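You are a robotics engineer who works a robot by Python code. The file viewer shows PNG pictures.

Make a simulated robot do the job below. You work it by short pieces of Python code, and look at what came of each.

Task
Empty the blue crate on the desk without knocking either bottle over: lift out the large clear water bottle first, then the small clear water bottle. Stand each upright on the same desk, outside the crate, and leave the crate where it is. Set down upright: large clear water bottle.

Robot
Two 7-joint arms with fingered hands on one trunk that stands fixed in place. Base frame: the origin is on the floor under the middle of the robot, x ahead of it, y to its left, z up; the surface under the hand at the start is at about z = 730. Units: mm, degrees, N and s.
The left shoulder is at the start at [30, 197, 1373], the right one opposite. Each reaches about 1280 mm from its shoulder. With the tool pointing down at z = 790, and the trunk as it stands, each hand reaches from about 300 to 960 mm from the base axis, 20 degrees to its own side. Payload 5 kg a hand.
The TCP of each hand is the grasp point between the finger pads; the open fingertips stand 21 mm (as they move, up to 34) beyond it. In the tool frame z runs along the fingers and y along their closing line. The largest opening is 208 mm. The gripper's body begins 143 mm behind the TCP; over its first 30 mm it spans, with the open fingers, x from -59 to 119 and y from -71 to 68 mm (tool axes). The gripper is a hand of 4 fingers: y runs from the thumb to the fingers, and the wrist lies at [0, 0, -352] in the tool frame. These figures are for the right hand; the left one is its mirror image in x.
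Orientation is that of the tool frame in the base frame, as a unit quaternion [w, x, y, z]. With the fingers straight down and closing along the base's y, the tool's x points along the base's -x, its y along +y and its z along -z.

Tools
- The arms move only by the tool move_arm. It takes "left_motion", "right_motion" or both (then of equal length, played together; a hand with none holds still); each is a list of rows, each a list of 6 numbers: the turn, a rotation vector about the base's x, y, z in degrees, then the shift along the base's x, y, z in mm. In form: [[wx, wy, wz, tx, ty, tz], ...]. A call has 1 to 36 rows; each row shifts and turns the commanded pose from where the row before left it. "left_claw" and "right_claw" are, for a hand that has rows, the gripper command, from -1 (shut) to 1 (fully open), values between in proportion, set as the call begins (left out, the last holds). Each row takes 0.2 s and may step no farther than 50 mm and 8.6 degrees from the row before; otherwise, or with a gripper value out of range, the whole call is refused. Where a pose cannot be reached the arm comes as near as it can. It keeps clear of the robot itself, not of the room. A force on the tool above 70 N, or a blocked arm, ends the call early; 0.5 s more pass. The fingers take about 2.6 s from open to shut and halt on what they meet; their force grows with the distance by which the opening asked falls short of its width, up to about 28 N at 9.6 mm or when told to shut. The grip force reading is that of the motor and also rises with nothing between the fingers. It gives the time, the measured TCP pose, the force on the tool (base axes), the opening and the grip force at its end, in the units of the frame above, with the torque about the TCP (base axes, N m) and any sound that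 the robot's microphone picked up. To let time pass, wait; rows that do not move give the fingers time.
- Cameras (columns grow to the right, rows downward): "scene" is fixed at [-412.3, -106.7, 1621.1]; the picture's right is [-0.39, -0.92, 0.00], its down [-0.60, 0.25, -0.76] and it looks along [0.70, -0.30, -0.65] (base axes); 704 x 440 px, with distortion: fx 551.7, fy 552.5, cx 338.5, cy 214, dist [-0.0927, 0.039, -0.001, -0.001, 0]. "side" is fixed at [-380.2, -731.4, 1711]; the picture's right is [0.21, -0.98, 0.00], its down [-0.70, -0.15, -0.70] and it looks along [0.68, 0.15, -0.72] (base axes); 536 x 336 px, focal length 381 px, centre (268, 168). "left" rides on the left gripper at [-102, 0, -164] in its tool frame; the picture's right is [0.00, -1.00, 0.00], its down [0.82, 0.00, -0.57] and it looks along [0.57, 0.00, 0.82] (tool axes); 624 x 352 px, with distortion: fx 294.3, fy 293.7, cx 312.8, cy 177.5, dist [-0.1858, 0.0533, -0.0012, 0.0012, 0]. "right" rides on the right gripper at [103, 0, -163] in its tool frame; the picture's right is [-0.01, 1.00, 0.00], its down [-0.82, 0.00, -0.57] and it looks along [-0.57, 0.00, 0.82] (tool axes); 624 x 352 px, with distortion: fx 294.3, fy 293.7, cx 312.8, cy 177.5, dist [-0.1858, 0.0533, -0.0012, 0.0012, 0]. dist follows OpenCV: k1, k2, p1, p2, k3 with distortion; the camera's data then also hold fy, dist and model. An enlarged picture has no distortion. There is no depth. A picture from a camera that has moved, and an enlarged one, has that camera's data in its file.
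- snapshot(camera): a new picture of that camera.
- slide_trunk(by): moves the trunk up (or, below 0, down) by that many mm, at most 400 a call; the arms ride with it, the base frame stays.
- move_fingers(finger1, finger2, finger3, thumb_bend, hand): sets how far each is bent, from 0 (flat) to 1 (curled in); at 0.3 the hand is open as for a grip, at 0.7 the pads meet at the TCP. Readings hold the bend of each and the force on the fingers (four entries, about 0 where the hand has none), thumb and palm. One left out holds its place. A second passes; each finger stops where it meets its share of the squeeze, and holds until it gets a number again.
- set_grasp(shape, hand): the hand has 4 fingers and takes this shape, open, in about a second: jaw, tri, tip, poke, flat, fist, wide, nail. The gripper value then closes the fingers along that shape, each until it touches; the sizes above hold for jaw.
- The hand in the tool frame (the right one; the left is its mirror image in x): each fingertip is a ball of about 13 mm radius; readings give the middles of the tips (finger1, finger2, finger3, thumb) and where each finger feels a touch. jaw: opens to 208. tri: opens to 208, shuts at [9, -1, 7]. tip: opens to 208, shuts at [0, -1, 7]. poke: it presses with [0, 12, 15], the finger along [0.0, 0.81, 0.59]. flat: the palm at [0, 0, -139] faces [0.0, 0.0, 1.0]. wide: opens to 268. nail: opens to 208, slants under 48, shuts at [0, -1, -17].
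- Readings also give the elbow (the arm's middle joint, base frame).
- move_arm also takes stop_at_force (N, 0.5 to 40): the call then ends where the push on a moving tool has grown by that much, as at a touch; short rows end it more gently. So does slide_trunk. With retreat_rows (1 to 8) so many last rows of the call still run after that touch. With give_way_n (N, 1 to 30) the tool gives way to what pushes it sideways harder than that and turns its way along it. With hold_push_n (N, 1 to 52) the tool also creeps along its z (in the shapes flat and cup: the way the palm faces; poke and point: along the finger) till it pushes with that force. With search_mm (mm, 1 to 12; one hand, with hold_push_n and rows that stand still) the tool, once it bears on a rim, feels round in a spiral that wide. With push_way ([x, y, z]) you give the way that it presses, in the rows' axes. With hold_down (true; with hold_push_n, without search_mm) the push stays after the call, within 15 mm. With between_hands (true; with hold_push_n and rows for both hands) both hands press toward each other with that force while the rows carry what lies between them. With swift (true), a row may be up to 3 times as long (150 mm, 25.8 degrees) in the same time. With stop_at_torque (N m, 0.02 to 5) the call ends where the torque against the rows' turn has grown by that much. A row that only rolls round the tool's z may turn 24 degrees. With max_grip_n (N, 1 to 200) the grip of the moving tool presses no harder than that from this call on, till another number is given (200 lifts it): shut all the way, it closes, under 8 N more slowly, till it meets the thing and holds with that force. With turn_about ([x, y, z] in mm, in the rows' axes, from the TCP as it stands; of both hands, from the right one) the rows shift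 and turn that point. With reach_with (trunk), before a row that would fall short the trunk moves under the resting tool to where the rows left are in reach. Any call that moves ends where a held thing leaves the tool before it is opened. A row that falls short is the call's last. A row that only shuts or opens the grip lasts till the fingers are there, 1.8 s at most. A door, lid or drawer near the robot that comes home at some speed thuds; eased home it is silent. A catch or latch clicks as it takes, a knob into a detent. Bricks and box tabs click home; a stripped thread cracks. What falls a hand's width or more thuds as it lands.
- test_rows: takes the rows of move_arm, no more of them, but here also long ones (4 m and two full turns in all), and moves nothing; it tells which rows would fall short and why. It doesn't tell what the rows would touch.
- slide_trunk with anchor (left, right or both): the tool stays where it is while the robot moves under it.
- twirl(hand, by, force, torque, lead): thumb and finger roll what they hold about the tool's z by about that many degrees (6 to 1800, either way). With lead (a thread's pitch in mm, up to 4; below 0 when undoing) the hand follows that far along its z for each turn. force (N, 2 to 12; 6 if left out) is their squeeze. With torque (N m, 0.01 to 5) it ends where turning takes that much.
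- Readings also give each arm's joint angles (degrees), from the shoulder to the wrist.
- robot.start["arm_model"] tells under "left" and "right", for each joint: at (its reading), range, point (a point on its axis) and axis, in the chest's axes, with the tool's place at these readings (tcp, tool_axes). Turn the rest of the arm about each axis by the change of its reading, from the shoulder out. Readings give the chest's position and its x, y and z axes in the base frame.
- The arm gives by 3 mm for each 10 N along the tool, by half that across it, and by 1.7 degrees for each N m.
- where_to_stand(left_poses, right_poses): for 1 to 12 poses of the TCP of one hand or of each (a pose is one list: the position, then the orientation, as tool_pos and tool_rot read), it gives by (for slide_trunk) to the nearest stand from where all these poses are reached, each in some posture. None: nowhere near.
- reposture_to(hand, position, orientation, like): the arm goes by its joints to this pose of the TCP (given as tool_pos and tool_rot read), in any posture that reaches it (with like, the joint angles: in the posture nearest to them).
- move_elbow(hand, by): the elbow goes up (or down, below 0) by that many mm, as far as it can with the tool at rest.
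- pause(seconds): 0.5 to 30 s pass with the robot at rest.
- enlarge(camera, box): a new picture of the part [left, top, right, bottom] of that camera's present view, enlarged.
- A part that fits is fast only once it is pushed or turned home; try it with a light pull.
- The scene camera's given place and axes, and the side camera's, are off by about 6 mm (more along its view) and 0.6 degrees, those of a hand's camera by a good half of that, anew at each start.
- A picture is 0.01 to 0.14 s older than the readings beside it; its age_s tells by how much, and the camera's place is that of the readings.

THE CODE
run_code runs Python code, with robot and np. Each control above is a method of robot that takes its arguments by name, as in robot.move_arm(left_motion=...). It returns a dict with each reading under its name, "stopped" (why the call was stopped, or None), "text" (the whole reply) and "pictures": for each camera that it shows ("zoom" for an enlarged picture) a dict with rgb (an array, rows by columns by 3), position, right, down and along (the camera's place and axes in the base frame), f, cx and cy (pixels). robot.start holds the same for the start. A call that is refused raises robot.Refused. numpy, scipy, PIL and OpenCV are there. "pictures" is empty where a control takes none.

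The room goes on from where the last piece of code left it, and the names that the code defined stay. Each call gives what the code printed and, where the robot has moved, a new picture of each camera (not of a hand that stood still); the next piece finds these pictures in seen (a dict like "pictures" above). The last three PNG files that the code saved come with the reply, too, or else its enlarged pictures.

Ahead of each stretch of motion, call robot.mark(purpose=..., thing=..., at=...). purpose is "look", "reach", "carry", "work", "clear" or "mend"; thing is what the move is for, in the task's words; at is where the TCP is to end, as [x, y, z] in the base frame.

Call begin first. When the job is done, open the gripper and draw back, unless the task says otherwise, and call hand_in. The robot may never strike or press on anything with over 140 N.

Request:
begin()

```text
The code runs in /workdir/runs/start0.
clock: 0.0
left_tool_pos: [751.8, -30.2, 1073.8]
left_tool_rot: [-0.002, 0.0, 1.0, 0.001]
left_ft_force: [-0.8, 0.2, 0.2]
left_torque: [-0.01, -0.01, 0.01]
left_finger_gap: 207.9
left_grasp_force: 0.1
left_shape: jaw
left_bend: [0.3, 0.3, 0.3, 0.3]
left_finger forces: [0.0, 0.0, 0.0, 0.1, 0.1, 0.0]
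left_fingertips: [[-36.9, 117.6, 7.7], [0.4, 117.0, 8.6], [37.4, 117.4, 7.4], [0.5, -119.3, 6.2]]
left_joint angles: [-23.6, 53.2, -9.6, 81.4, -14.3, 52.6, 116.7]
left_elbow: [407.0, 137.2, 1662.6]
right_tool_pos: [260.3, -887.5, 1042.7]
right_tool_rot: [-0.001, 0.0, 1.0, 0.0]
right_ft_force: [-0.3, 0.4, -1.0]
right_torque: [-0.01, 0.0, -0.01]
right_finger_gap: 208.1
right_grasp_force: 0.1
right_shape: jaw
right_bend: [0.3, 0.3, 0.3, 0.3]
right_finger forces: [0.0, 0.0, 0.0, 0.0, 0.1, 0.0]
right_fingertips: [[38.1, 116.1, 8.6], [-0.2, 115.8, 9.6], [-37.7, 115.4, 8.8], [-0.2, -118.7, 5.8]]
right_joint angles: [93.0, 30.2, 32.6, 87.7, -30.9, 50.7, -140.0]
right_elbow: [40.9, -589.6, 1651.0]
trunk travel left (down, up): [-225.0, 265.0]
chest position: [5.3, -4.0, 1371.8]
chest axes: [[1.0, -0.0002, -0.003], [0.0002, 1.0, 0.0031], [0.003, -0.0031, 1.0]]
at 0 s; pictures: scene, right, left, side
```

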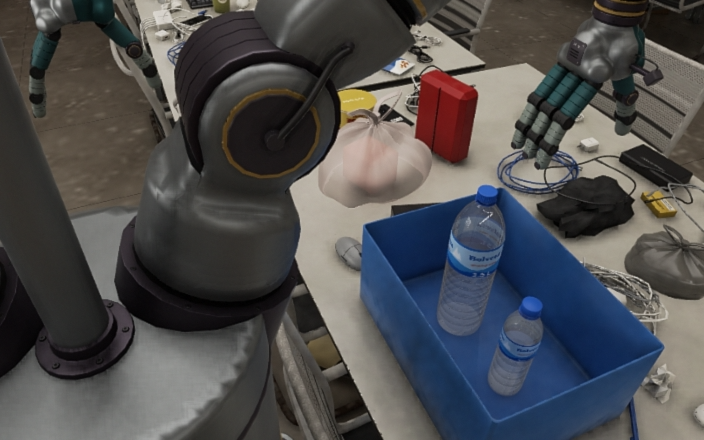

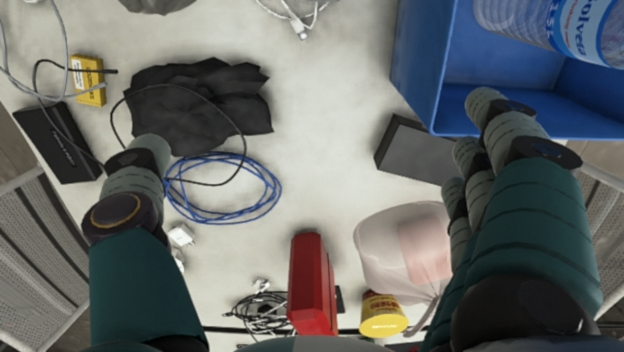

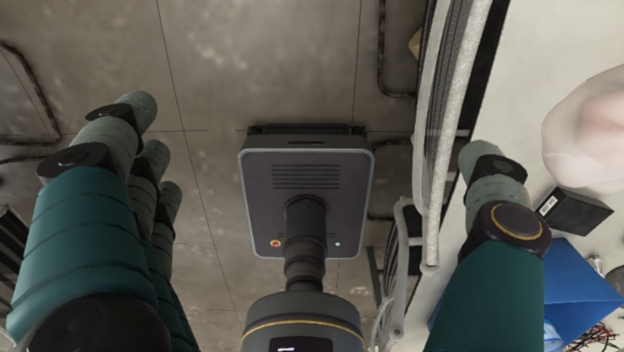

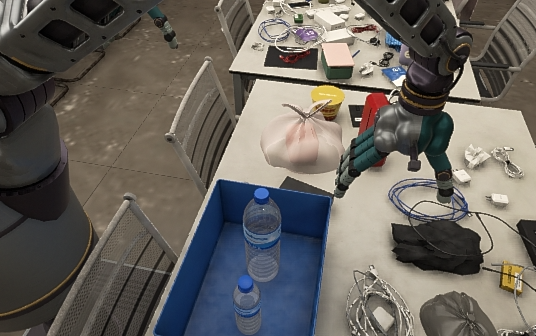

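```python
import numpy as np, cv2
from PIL import Image
print(robot.start.keys())
for k,v in robot.start['pictures'].items():
    print(k,{a:(b if a!='rgb' else b.shape) for a,b in v.items()})
print(robot.start['arm_model'])
for k,v in robot.start['pictures'].items():
    im=Image.fromarray(v['rgb']); im=im.resize((im.width*2,im.height*2),Image.LANCZOS); im.save(f'{k}0.png')
```

```text
dict_keys(['stopped', 'text', 'clock', 'left_tool_pos', 'left_tool_rot', 'left_ft_force', 'left_torque', 'left_finger_gap', 'left_grasp_force', 'left_shape', 'left_bend', 'left_finger forces', 'left_fingertips', 'left_joint angles', 'left_elbow', 'right_tool_pos', 'right_tool_rot', 'right_ft_force', 'right_torque', 'right_finger_gap', 'right_grasp_force', 'right_shape', 'right_bend', 'right_finger forces', 'right_fingertips', 'right_joint angles', 'right_elbow', 'trunk travel left (down, up)', 'chest position', 'chest axes', 'pictures', 'arm_model'])
scene {'position': array([-412.3, -106.7, 1621.1]), 'right': array([-0.3908, -0.9205,  0.    ]), 'down': array([-0.5992,  0.2544, -0.7591]), 'along': array([ 0.6987, -0.2967, -0.6509]), 'f': 551.7, 'cx': 338.5, 'cy': 214.0, 'fy': 552.5, 'dist': array([-0.0927,  0.039 , -0.001 , -0.001 ,  0.    ]), 'model': 'radial', 'age_s': 0.063, 'rgb': (440, 704, 3)}
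right {'position': array([ 155.3, -887. , 1205.2]), 'right': array([5.3e-03, 1.0e+00, 7.0e-04]), 'down': array([ 0.8215, -0.0048,  0.5701]), 'along': array([ 0.5701, -0.0025, -0.8216]), 'f': 294.3, 'cx': 312.8, 'cy': 177.5, 'fy': 293.7, 'dist': array([-0.1858,  0.0533, -0.0012,  0.0012,  0.    ]), 'model': 'radial', 'age_s': 0.093, 'rgb': (352, 624, 3)}
left {'position': array([ 855. ,  -29.8, 1238.3]), 'right': array([ 3.9e-03, -1.0e+00, -2.0e-04]), 'down': array([-0.8199, -0.0033,  0.5725]), 'along': array([-0.5725, -0.002 , -0.8199]), 'f': 294.3, 'cx': 312.8, 'cy': 177.5, 'fy': 293.7, 'dist': array([-0.1858,  0.0533, -0.0012,  0.0012,  0.    ]), 'model': 'radial', 'age_s': 0.095, 'rgb': (352, 624, 3)}
side {'position': array([-380.2, -731.4, 1711. ]), 'right': array([ 0.2085, -0.978 ,  0.    ]), 'down': array([-0.6998, -0.1492, -0.6986]), 'along': array([ 0.6832,  0.1457, -0.7155]), 'f': 380.6, 'cx': 268.0, 'cy': 168.0, 'age_s': 0.07, 'rgb': (336, 536, 3)}
{'left': {'at': [-23.62, 53.21, -9.65, 81.42, -14.29, 52.62, 116.75], 'range': [[-129.0, 129.0], [-84.0, 118.0], [-147.0, 147.0], [2.0, 147.0], [-164.0, 164.0], [-115.0, 115.0], [-172.0, 172.0]], 'point': [[26.3, 139.5, -165.8], [25.8, 201.1, 1.2], [130.8, 187.6, 98.1], [402.1, 141.0, 293.6], [530.1, 88.3, 241.9], [744.1, -20.1, 61.2], [744.4, -20.5, -8.8]], 'axis': [[-0.0029, 0.3458, 0.9383], [0.4017, 0.8597, -0.3156], [-0.7317, 0.094, -0.6752], [0.3037, 0.9317, -0.1994], [-0.7126, 0.361, 0.6016], [0.4503, 0.8929, -0.0023], [-0.0052, 0.0052, 1.0]], 'slides': [False, False, False, False, False, False, False], 'tcp': [745.9, -22.0, -290.9], 'tool_axes': [[-1.0, 0.0003, -0.0052], [0.0003, 1.0, -0.0052], [0.0052, -0.0052, -1.0]]}, 'right': {'at': [93.04, 30.15, 32.58, 87.74, -30.93, 50.72, -140.05], 'range': [[-129.0,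 129.0], [-84.0, 118.0], [-147.0, 147.0], [2.0, 147.0], [-164.0, 164.0], [-115.0, 115.0], [-172.0, 172.0]], 'point': [[26.3, -132.1, -165.0], [25.8, -192.7, 2.4], [21.7, -302.6, 94.6], [33.7, -583.4, 281.6], [102.2, -699.8, 221.7], [252.2, -879.1, 33.2], [252.5, -879.4, -36.8]], 'axis': [[0.0029, 0.34, -0.9404], [0.9987, -0.0499, -0.015], [-0.0286, -0.7657, 0.6425], [0.865, 0.3032, 0.3999], [0.4995, -0.597, -0.6278], [0.7668, 0.6419, -0.0002], [0.0043, -0.0055, -1.0]], 'slides': [False, False, False, False, False, False, False], 'tcp': [253.7, -881.0, -319.0], 'tool_axes': [[-1.0, 0.0003, -0.0043], [0.0004, 1.0, -0.0055], [0.0043, -0.0055, -1.0]]}}
at 0 s; pictures: right0.png, left0.png, side0.png
```

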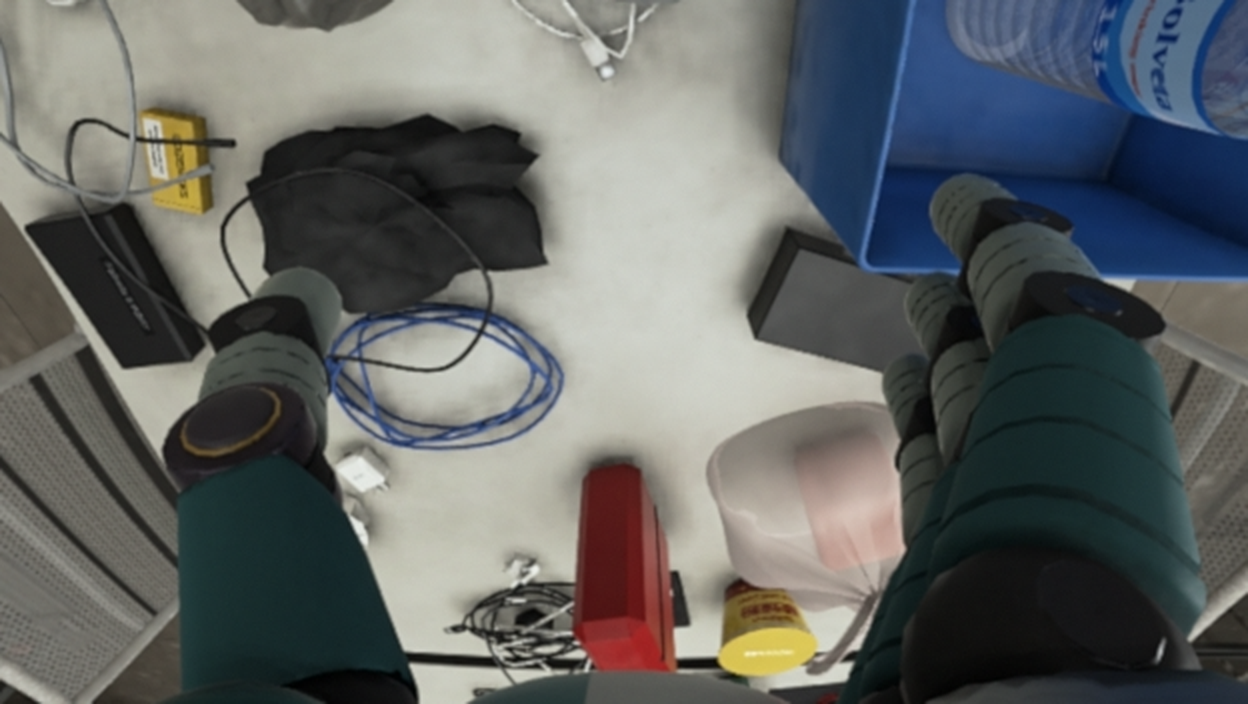

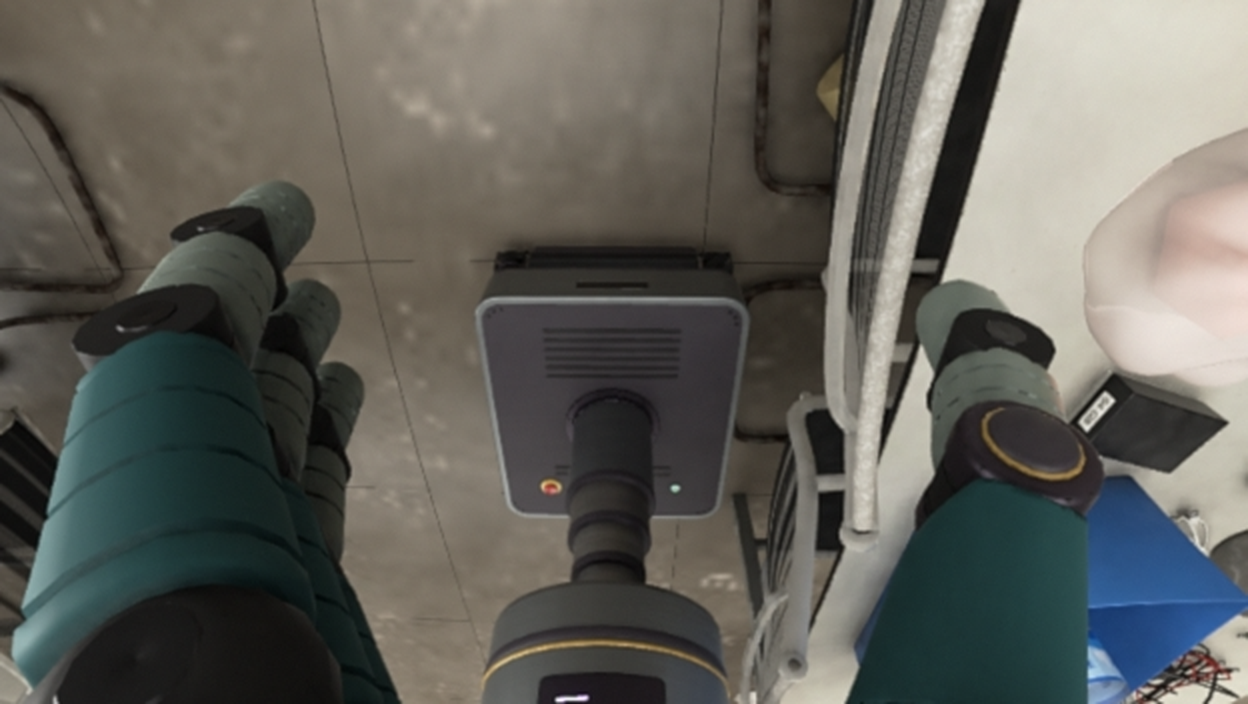

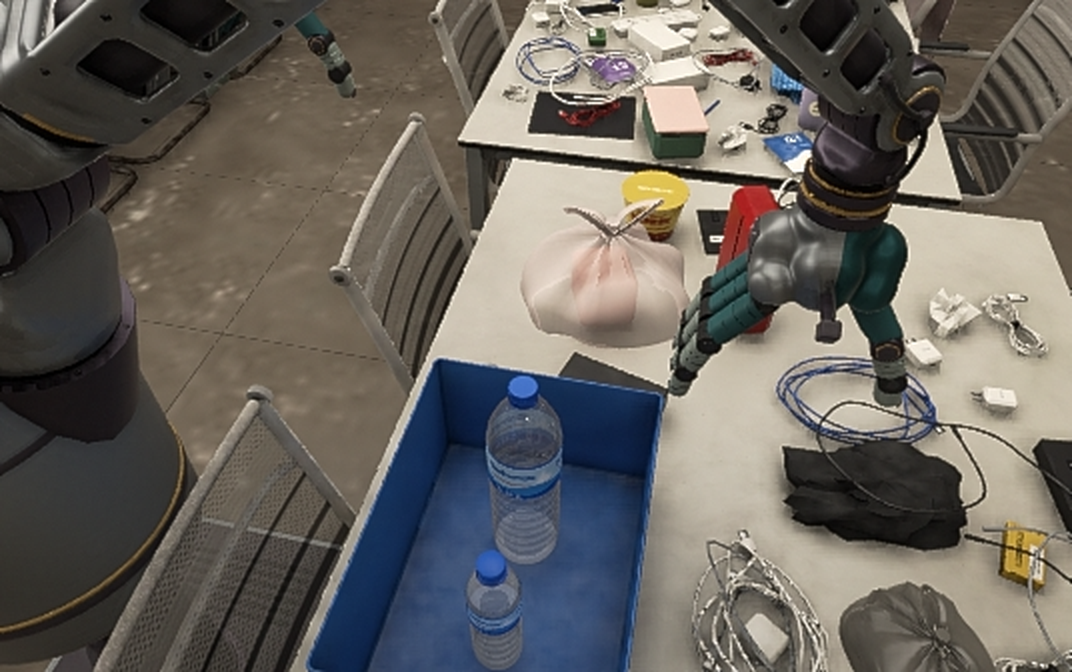

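```python
Z={}
def zoom(cam,box,name):
    r=robot.enlarge(camera=cam,box=box)
    p=r['pictures']['zoom']; Z[name]=p
    Image.fromarray(p['rgb']).save(name+'.png')
    print(name,{a:(b if a!='rgb' else b.shape) for a,b in p.items()})
    return p
zoom('scene',[400,170,600,410],'zs1')
zoom('side',[180,170,340,336],'zd1')
zoom('scene',[340,140,704,440],'zs2')
```

```text
zs1 {'position': array([-412.3, -106.7, 1621.1]), 'right': array([-0.3908, -0.9205,  0.    ]), 'down': array([-0.5992,  0.2544, -0.7591]), 'along': array([ 0.6987, -0.2967, -0.6509]), 'f': 986.6, 'cx': 55.3, 'cy': 80.0, 'age_s': 0.063, 'rgb': (442, 704, 3)}
zd1 {'position': array([-380.2, -731.4, 1711. ]), 'right': array([ 0.2085, -0.978 ,  0.    ]), 'down': array([-0.6998, -0.1492, -0.6986]), 'along': array([ 0.6832,  0.1457, -0.7155]), 'f': 770.3, 'cx': 284.2, 'cy': -4.0, 'age_s': 0.07, 'rgb': (336, 536, 3)}
zs2 {'position': array([-412.3, -106.7, 1621.1]), 'right': array([-0.3908, -0.9205,  0.    ]), 'down': array([-0.5992,  0.2544, -0.7591]), 'along': array([ 0.6987, -0.2967, -0.6509]), 'f': 776.9, 'cx': 161.0, 'cy': 107.6, 'age_s': 0.063, 'rgb': (442, 704, 3)}
at 0 s; pictures: zs1.png, zd1.png, zs2.png
```

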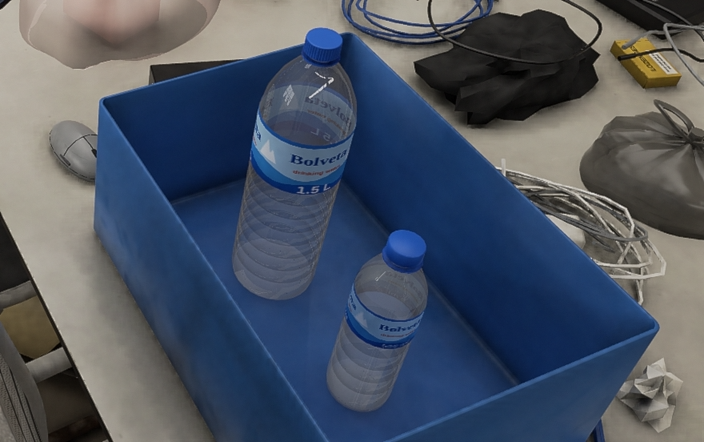

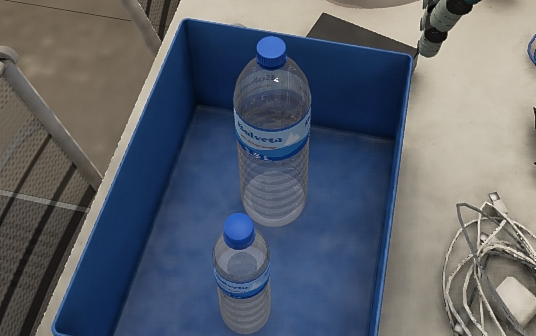

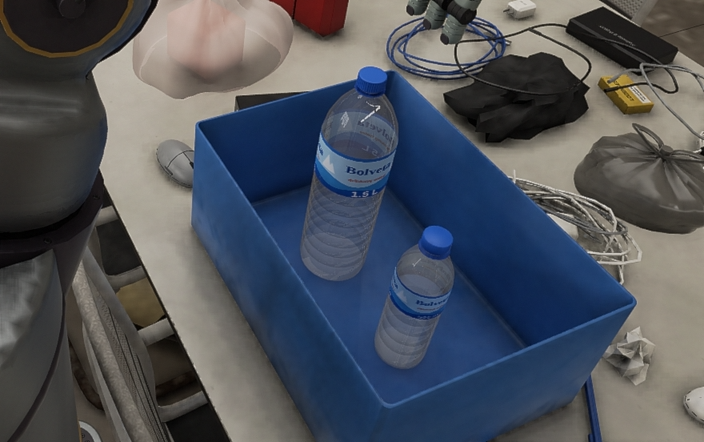

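```python
P0=robot.start['pictures']
def ray(p,u,v):
    fy=p.get('fy',p['f'])
    if 'dist' in p and p['dist'] is not None and np.any(p['dist']):
        K=np.array([[p['f'],0,p['cx']],[0,fy,p['cy']],[0,0,1]])
        x,y=cv2.undistortPointsIter(np.array([[[u,v]]],float),K,np.array(p['dist'],float),None,None,(3,100,1e-9))[0,0]
    else:
        x,y=(u-p['cx'])/p['f'],(v-p['cy'])/fy
    d=x*np.array(p['right'])+y*np.array(p['down'])+np.array(p['along'])
    return np.array(p['position'],float),d/np.linalg.norm(d)
def onz(p,u,v,z):
    o,d=ray(p,u,v); return o+d*(z-o[2])/d[2]
def tri(*obs):
    A=np.zeros((3,3));b=np.zeros(3);R=[]
    for p,u,v in obs:
        o,d=ray(p,u,v);M=np.eye(3)-np.outer(d,d);A+=M;b+=M@o;R.append((o,M))
    x=np.linalg.solve(A,b)
    return x.round(1),[round(float(np.linalg.norm(M@(x-o))),1) for o,M in R]
def proj(p,X):
    X=np.atleast_2d(X)-np.array(p['position'])
    c=np.stack([X@p['right'],X@p['down'],X@p['along']],1)
    x,y=c[:,0]/c[:,2],c[:,1]/c[:,2]
    if 'dist' in p and p['dist'] is not None:
        k1,k2,p1,p2,k3=p['dist'];r2=x*x+y*y;k=1+k1*r2+k2*r2**2+k3*r2**3
        x,y=x*k+2*p1*x*y+p2*(r2+2*x*x),y*k+p1*(r2+2*y*y)+2*p2*x*y
    return np.stack([x*p['f']+p['cx'],y*p.get('fy',p['f'])+p['cy']],1)
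zs1,zd1,zs2=Z['zs1'],Z['zd1'],Z['zs2']
print('big cap top',tri((zs1,323,39),(zd1,271.5,47)))
print('small cap top',tri((zs1,406.5,243),(zd1,238,224.5)))
print('crate rim FL',tri((zs1,102,99),(zd1,184,20)))
print('crate rim FR',tri((zs1,352,34),(zd1,412,55),(P0['right'],432,134)))
print('crate rim BL',tri((zs2,386,407),(zd1,54,332)))
for z in (730,735):
    print('base big',onz(zs1,273,268,z),onz(zd1,274,199,z))
    print('base small',onz(zs1,359,386,z),onz(zd1,245,315,z))
print('rim BR', onz(zs1,658,325,900))
zoom('scene',[460,175,520,235],'zs3')
zoom('side',[235,180,290,220],'zd3')
zoom('scene',[500,285,560,345],'zs4')
zoom('side',[220,265,275,305],'zd4')
```

```text
big cap top (array([ 145.2, -605. , 1070.1]), [5.8, 5.8])
small cap top (array([ -12.8, -602.8,  962.4]), [7.5, 7.5])
crate rim FL (array([ 279.4, -451.7,  938.2]), [4.0, 4.0])
crate rim FR (array([ 283.2, -763. ,  933.6]), [11.5, 7.0, 5.0])
crate rim BL (array([-145.8, -447.6,  931. ]), [6.7, 6.7])
base big [ 145.83548698 -612.24656085  730.        ] [ 160.6975089  -601.27198783  730.        ]
base small [ -17.63506983 -610.54072866  730.        ] [  -6.48412335 -600.88504233  730.        ]
base big [ 142.70376503 -609.4099176   735.        ] [ 157.94064086 -601.93522948  735.        ]
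base small [ -19.84955154 -607.7136569   735.        ] [  -8.38889336 -601.55025618  735.        ]
rim BR [-144.9879714  -790.37969999  900.        ]
zs3 {'position': array([-412.3, -106.7, 1621.1]), 'right': array([-0.3908, -0.9205,  0.    ]), 'down': array([-0.5992,  0.2544, -0.7591]), 'along': array([ 0.6987, -0.2967, -0.6509]), 'f': 4017.9, 'cx': -761.1, 'cy': 286.5, 'age_s': 0.063, 'rgb': (442, 704, 3)}
zd3 {'position': array([-380.2, -731.4, 1711. ]), 'right': array([ 0.2085, -0.978 ,  0.    ]), 'down': array([-0.6998, -0.1492, -0.6986]), 'along': array([ 0.6832,  0.1457, -0.7155]), 'f': 3196.7, 'cx': 314.2, 'cy': -100.8, 'age_s': 0.07, 'rgb': (336, 536, 3)}
zs4 {'position': array([-412.3, -106.7, 1621.1]), 'right': array([-0.3908, -0.9205,  0.    ]), 'down': array([-0.5992,  0.2544, -0.7591]), 'along': array([ 0.6987, -0.2967, -0.6509]), 'f': 3932.6, 'cx': -1036.3, 'cy': -511.1, 'age_s': 0.063, 'rgb': (442, 704, 3)}
zd4 {'position': array([-380.2, -731.4, 1711. ]), 'right': array([ 0.2085, -0.978 ,  0.    ]), 'down': array([-0.6998, -0.1492, -0.6986]), 'along': array([ 0.6832,  0.1457, -0.7155]), 'f': 3196.7, 'cx': 440.2, 'cy': -814.8, 'age_s': 0.07, 'rgb': (336, 536, 3)}
at 0 s; pictures: zd3.png, zs4.png, zd4.png
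```

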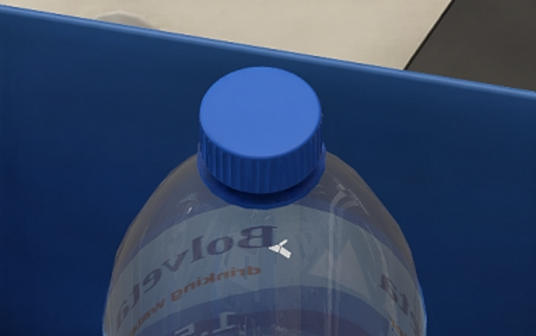

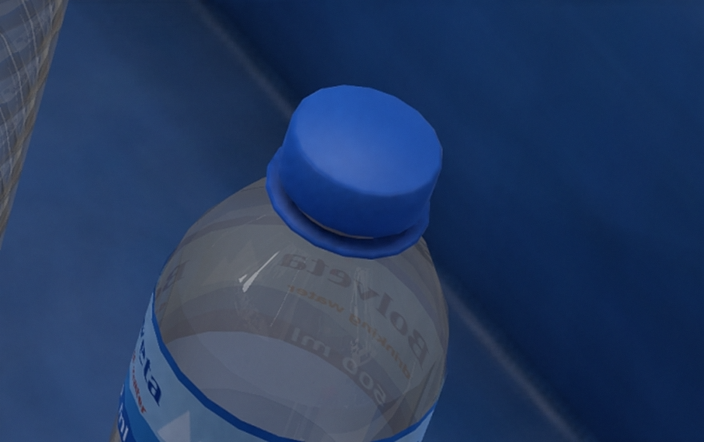

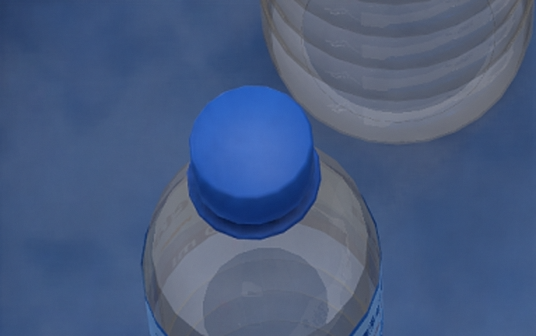

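```python
zoom('scene',[490,70,704,240],'zs5')
zoom('side',[320,120,536,300],'zd5')
zoom('right',[380,0,624,150],'zr1')
```

```text
zs5 {'position': array([-412.3, -106.7, 1621.1]), 'right': array([-0.3908, -0.9205,  0.    ]), 'down': array([-0.5992,  0.2544, -0.7591]), 'along': array([ 0.6987, -0.2967, -0.6509]), 'f': 1378.5, 'cx': -259.5, 'cy': 373.4, 'age_s': 0.063, 'rgb': (442, 704, 3)}
zd5 {'position': array([-380.2, -731.4, 1711. ]), 'right': array([ 0.2085, -0.978 ,  0.    ]), 'down': array([-0.6998, -0.1492, -0.6986]), 'along': array([ 0.6832,  0.1457, -0.7155]), 'f': 710.4, 'cx': 35.7, 'cy': 89.6, 'age_s': 0.07, 'rgb': (336, 536, 3)}
zr1 {'position': array([ 155.3, -887. , 1205.2]), 'right': array([5.3e-03, 1.0e+00, 7.0e-04]), 'down': array([ 0.8215, -0.0048,  0.5701]), 'along': array([ 0.5701, -0.0025, -0.8216]), 'f': 569.3, 'cx': -106.3, 'cy': 403.9, 'age_s': 0.093, 'rgb': (350, 624, 3)}
at 0 s; pictures: zs5.png, zd5.png, zr1.png
```

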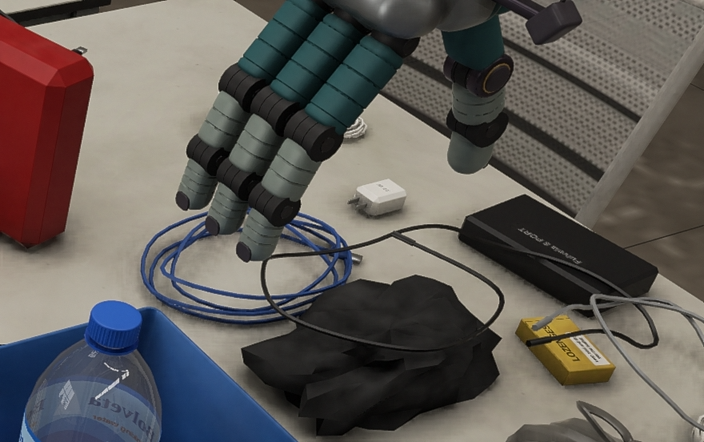

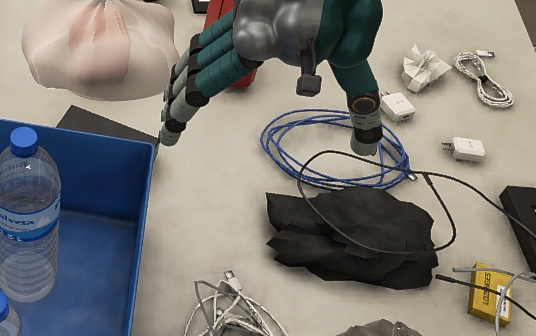

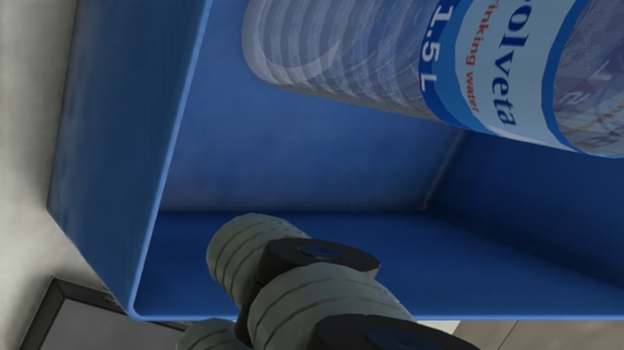

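View /workdir/runs/start0/zs3.png

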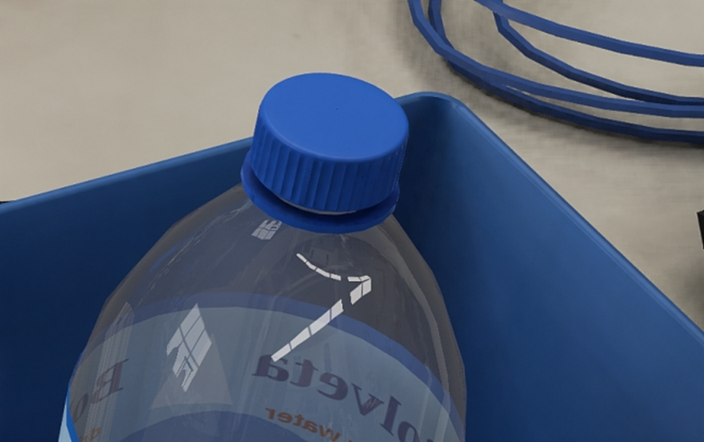

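View /workdir/runs/start0/scene0.png

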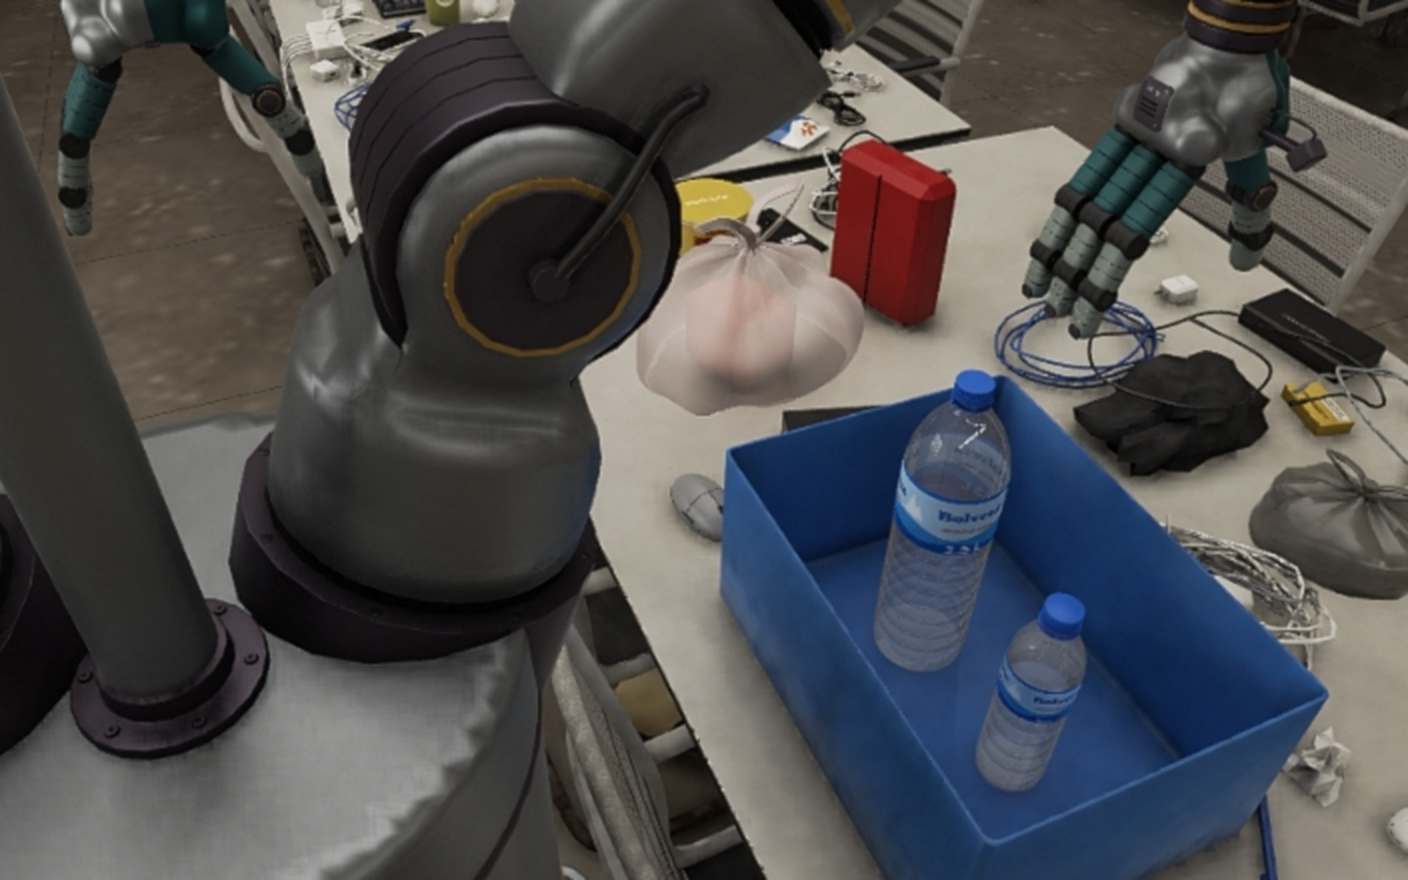

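```python
zoom('side',[430,160,536,310],'zd6')
zoom('right',[0,20,300,260],'zr2')
zoom('side',[325,150,470,215],'zd7')
```

```text
zd6 {'position': array([-380.2, -731.4, 1711. ]), 'right': array([ 0.2085, -0.978 ,  0.    ]), 'down': array([-0.6998, -0.1492, -0.6986]), 'along': array([ 0.6832,  0.1457, -0.7155]), 'f': 852.4, 'cx': -64.3, 'cy': 17.9, 'age_s': 0.07, 'rgb': (336, 536, 3)}
zr2 {'position': array([ 155.3, -887. , 1205.2]), 'right': array([5.3e-03, 1.0e+00, 7.0e-04]), 'down': array([ 0.8215, -0.0048,  0.5701]), 'along': array([ 0.5701, -0.0025, -0.8216]), 'f': 359.4, 'cx': 460.9, 'cy': 228.2, 'age_s': 0.093, 'rgb': (350, 624, 3)}
zd7 {'position': array([-380.2, -731.4, 1711. ]), 'right': array([ 0.2085, -0.978 ,  0.    ]), 'down': array([-0.6998, -0.1492, -0.6986]), 'along': array([ 0.6832,  0.1457, -0.7155]), 'f': 1406.7, 'cx': -210.7, 'cy': 114.4, 'age_s': 0.07, 'rgb': (336, 536, 3)}
at 0 s; pictures: zd6.png, zr2.png, zd7.png
```

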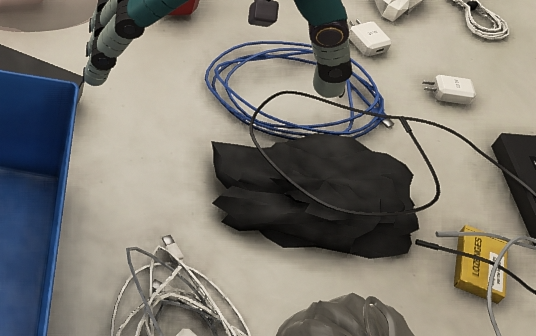

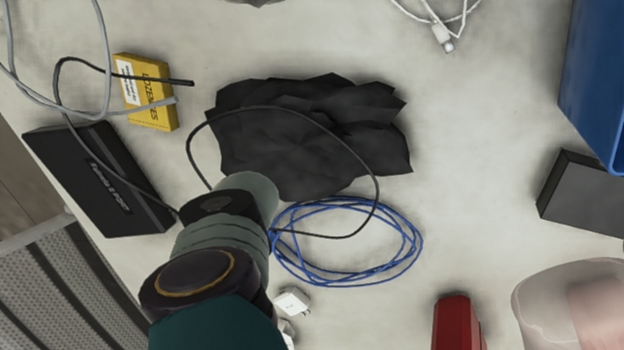

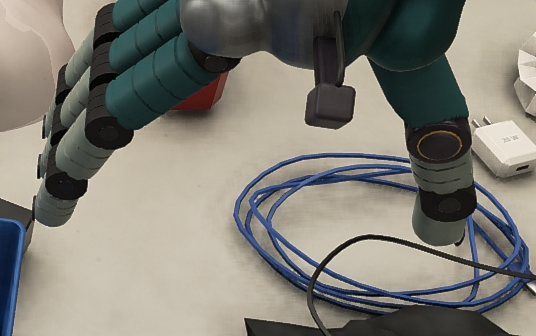

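```python
from scipy.optimize import least_squares
from scipy.spatial.transform import Rotation as Rot
camof=lambda n: {'s':'scene','d':'side','r':'right'}[n[1]]
def adj(p,c):
    q=dict(p);R=Rot.from_rotvec(np.radians(c[3:])).as_matrix()
    q['position']=np.array(p['position'])+c[:3]
    for k in('right','down','along'): q[k]=R@np.array(p[k])
    return q
pts={
'bigcap':[('zs3',334,116,3),('zd3',260.5,112,3)],
'smallcap':[('zs4',367,141,3),('zd4',251.5,141.5,3)],
'FL':[('zs1',102,100,1.5),('zd1',184,20,1.5)],
'FR':[('zs3',448,97,6),('zd1',412,55,1.5),('zr1',134,315,2)],
'BL':[('zs2',386,407,1.5),('zd1',54,332,1.5)],
'clothA':[('zd6',212,141,1.2),('zr2',412,171,1),('zs5',242,350,2)],
'cabB':[('zd6',417,242,1.2),('zr2',193,83,1),('zs5',528,343,2)],
'cabG':[('zd6',437,233,1.2),('zr2',177,100,1),('zs5',533,328,2)],
'usb':[('zd6',166,237,2),('zr2',449,52,2)],
}
known=[([222.2,-771.4,1034.1],[('zs5',256,244,3),('zd7',55,208,4)]),
([260.5,-1006.2,1036.9],[('zs5',468,153,3),('zd7',438,224,4)]),
([260.5,-771.7,1033.1],[('zs5',225,219,3)]),([298,-772.1,1033.9],[('zs5',195,194,3)])]
names=list(pts)
X0=[tri(*[(Z[n],u,v) for n,u,v,s in pts[k]])[0] for k in names]
ci={'scene':0,'side':1,'right':2}
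def res(x):
    C=x[:18].reshape(3,6);X=x[18:].reshape(-1,3);r=[]
    for i,s in enumerate((1,1,.55)): r+=list(C[i,:3]/(5*s))+list(C[i,3:]/(.45*s))
    for k,Xk in list(zip([pts[n] for n in names],X))+[(o,np.array(K)) for K,o in known]:
        for n,u,v,s in k:
            r+=list((proj(adj(Z[n],C[ci[camof(n)]]),Xk)[0]-[u,v])/s)
    return np.array(r)
sol=least_squares(res,np.r_[np.zeros(18),np.ravel(X0)])
C=sol.x[:18].reshape(3,6);X=sol.x[18:].reshape(-1,3)
cov=np.linalg.inv(sol.jac.T@sol.jac);sd=np.sqrt(np.diag(cov))
print(C.round(2),sol.cost)
for i,n in enumerate(names):print(n,X[i].round(1),sd[18+3*i:21+3*i].round(1))
print(sol.fun[18:].round(1))
A={n:adj(Z[n],C[ci[camof(n)]]) for n in Z}
AP={k:adj(P0[k],C[ci[k]]) for k in ci}
def topview(p,z=730,xr=(-400,900),yr=(-1400,-300),s=0.8):
    xs=np.arange(xr[1],xr[0],-1/s);ys=np.arange(yr[1],yr[0],-1/s)
    XX,YY=np.meshgrid(xs,ys,indexing='ij')
    W=np.stack([XX.ravel(),YY.ravel(),np.full(XX.size,z)],1)
    uv=proj(p,W).astype(np.float32)
    c=(W-p['position']);dd=c@p['along'];rr=np.hypot(c@p['right'],c@p['down'])/np.maximum(dd,1e-3)
    uv[(dd<=0)|(rr>1.7)]=-10
    im=cv2.remap(p['rgb'],uv[:,0].reshape(XX.shape),uv[:,1].reshape(XX.shape),cv2.INTER_CUBIC)
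    for x in range(int(np.ceil(xr[0]/100)*100),xr[1],100):
        r=int((xr[1]-x)*s);cv2.line(im,(0,r),(im.shape[1],r),(255,255,0),1);cv2.putText(im,str(x),(2,r-2),0,.4,(255,0,0),1)
    for y in range(int(np.ceil(yr[0]/100)*100),yr[1],100):
        r=int((yr[1]-y)*s);cv2.line(im,(r,0),(r,im.shape[0]),(255,255,0),1);cv2.putText(im,str(y),(r+2,12),0,.4,(255,0,0),1)
    return im
for k in ci: Image.fromarray(topview(AP[k])).save('top_'+k+'.png')
```

```text
[[ 5.44  1.77 -1.33  0.09 -0.38  0.7 ]
 [ 0.56  0.63  2.94  0.2   0.06  0.04]
 [ 2.73  1.2   2.63 -0.02 -0.21  0.14]] 7.646616138432281
bigcap [ 157.7 -598.8 1066.6] [2.3 1.6 2.5]
smallcap [  -2.6 -597.9  956.8] [2.2 1.9 3. ]
FL [ 293.7 -442.7  932.6] [4.2 2.2 4.4]
FR [ 294.9 -756.6  929.1] [2.4 1.7 2.7]
BL [-138.2 -441.2  930.2] [2.7 2.5 4.5]
clothA [ 374.4 -952.1  762.8] [3.5 2.6 4.5]
cabB [  254.3 -1184.9   787.1] [3.  3.9 4.7]
cabG [  273.2 -1212.3   784.9] [3.2 4.2 4.9]
usb [ 232.1 -899.5  732.6] [3.9 2.7 8.7]
[ 0.1  0.3  0.  -0.3 -0.1 -0.2 -0.   0.2  0.2  0.5  0.  -0.7 -0.3 -0.5
  0.1  0.7  0.  -0.  -0.1 -0.2 -0.   0.2  0.5  0.5  0.5  0.2 -0.1 -0.3
 -0.4 -0.1 -0.5  0.2  0.   0.6 -0.1  0.2  0.   0.2  0.2 -0.1  0.3  0.1
  0.3  0.1  0.4  0.3 -0.1 -0.  -0.6 -0.3 -0.1 -1.4 -0.1  0.  -0.  -0.3]
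at 0 s; pictures: top_scene.png, top_side.png, top_right.png
```

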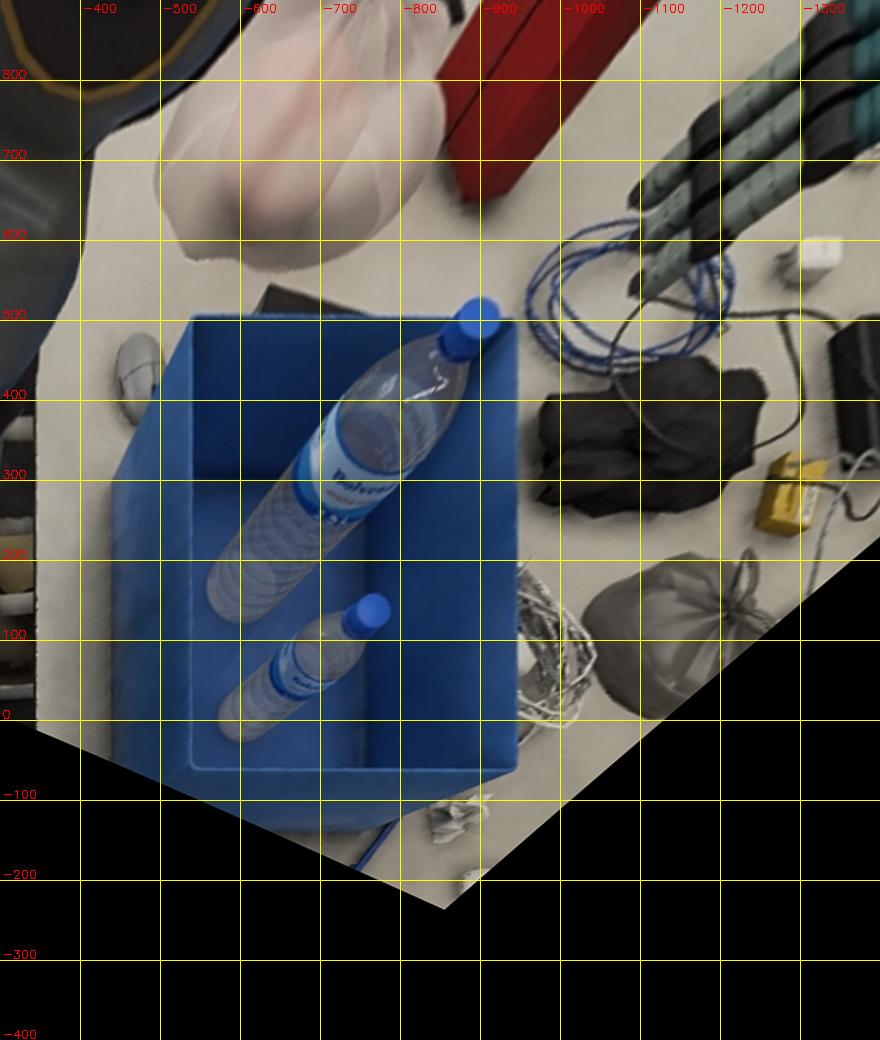

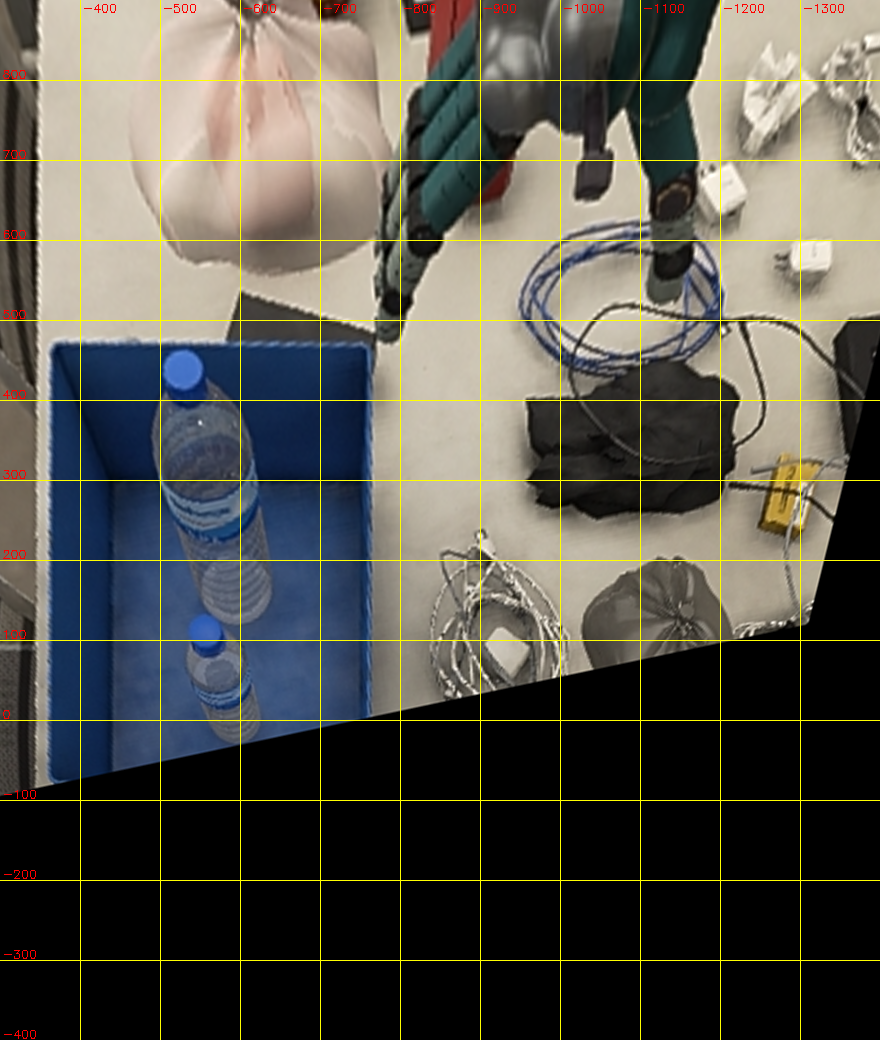

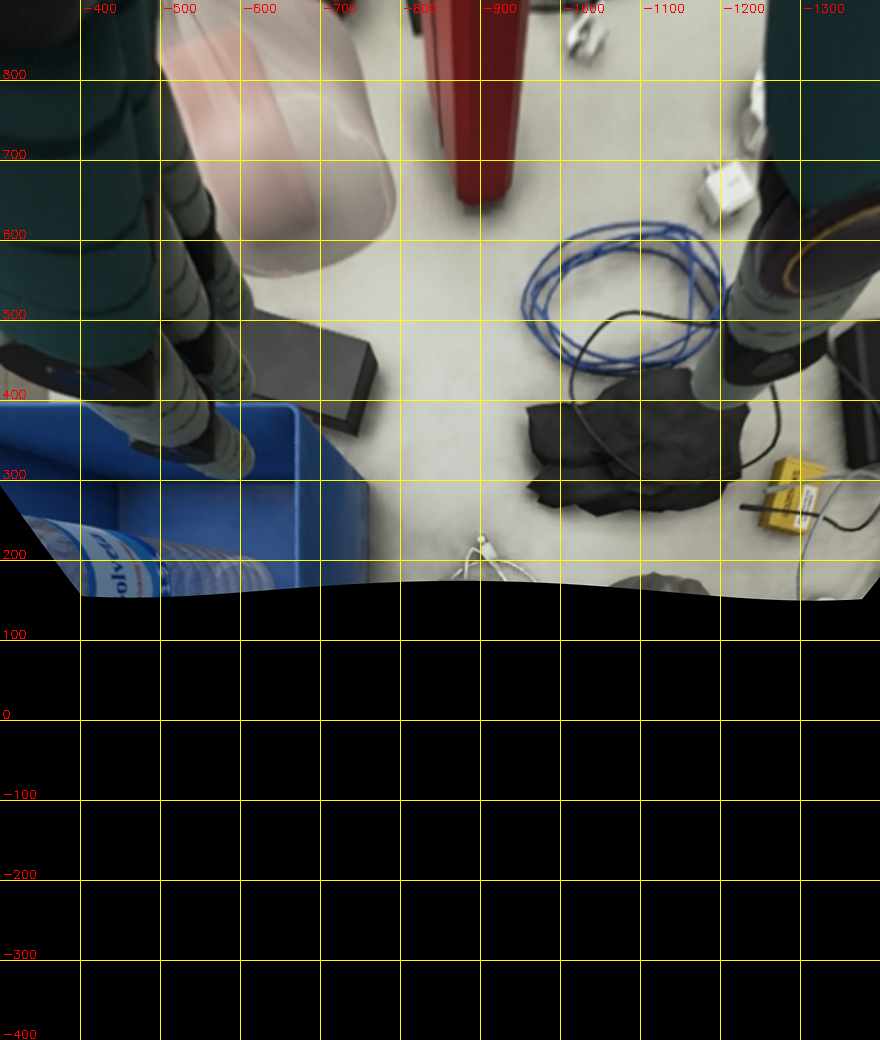

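```python
def rings(p,c,prof,sc=2,col=(255,255,0),im=None):
    if im is None: im=cv2.resize(p['rgb'],None,fx=sc,fy=sc,interpolation=cv2.INTER_CUBIC)
    t=np.linspace(0,2*np.pi,48)
    for z,r in prof:
        uv=(proj(p,np.stack([c[0]+r*np.cos(t),c[1]+r*np.sin(t),np.full(48,z)],1))+.5)*sc-.5
        for q in uv: cv2.circle(im,tuple(int(round(a)) for a in q),1,col,-1)
        cv2.putText(im,str(z),(int(uv[:,0].max())+4,int(uv[:,1].mean())),0,.45,(255,80,80),1)
    return im
BIG=X[0].copy();SM=X[1].copy()
pb=[(1066.6,15.5),(1040,17),(1010,37),(980,44),(950,44),(900,44),(740,44)]
ps=[(957,15.5),(930,17),(900,31),(870,32),(840,32),(740,32)]
for n in('zs1','zd1'):
    im=rings(A[n],BIG,pb);im=rings(A[n],SM,ps,im=im);Image.fromarray(im).save('r_'+n+'.png')
Image.fromarray(rings(A['zr1'],BIG,pb)).save('r_zr1.png')
cur=np.array(robot.start['right_tool_pos'])
way=[[260,-887,1130],[158,-599,1130],[158,-599,955],[158,-599,1195],[525,-860,1195],[525,-860,950],[525,-860,1130],[-3,-598,1130],[-3,-598,865],[-3,-598,1105],[375,-865,1105],[375,-865,860],[375,-865,1100]]
rows=[[0,0,0,*map(float,d)] for d in np.diff(np.vstack([cur,way]),axis=0)]
print(robot.test_rows(right_motion=rows)['text'])
```

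```text
every row is in reach
right fingertips at the last pose, as now bent (base frame): [[337.0, -748.0, 1094.0], [374.0, -748.0, 1094.0], [411.0, -748.0, 1094.0], [374.0, -983.0, 1097.0]]
at 0 s; pictures: scene, side, r_zs1.png, r_zd1.png, r_zr1.png
```

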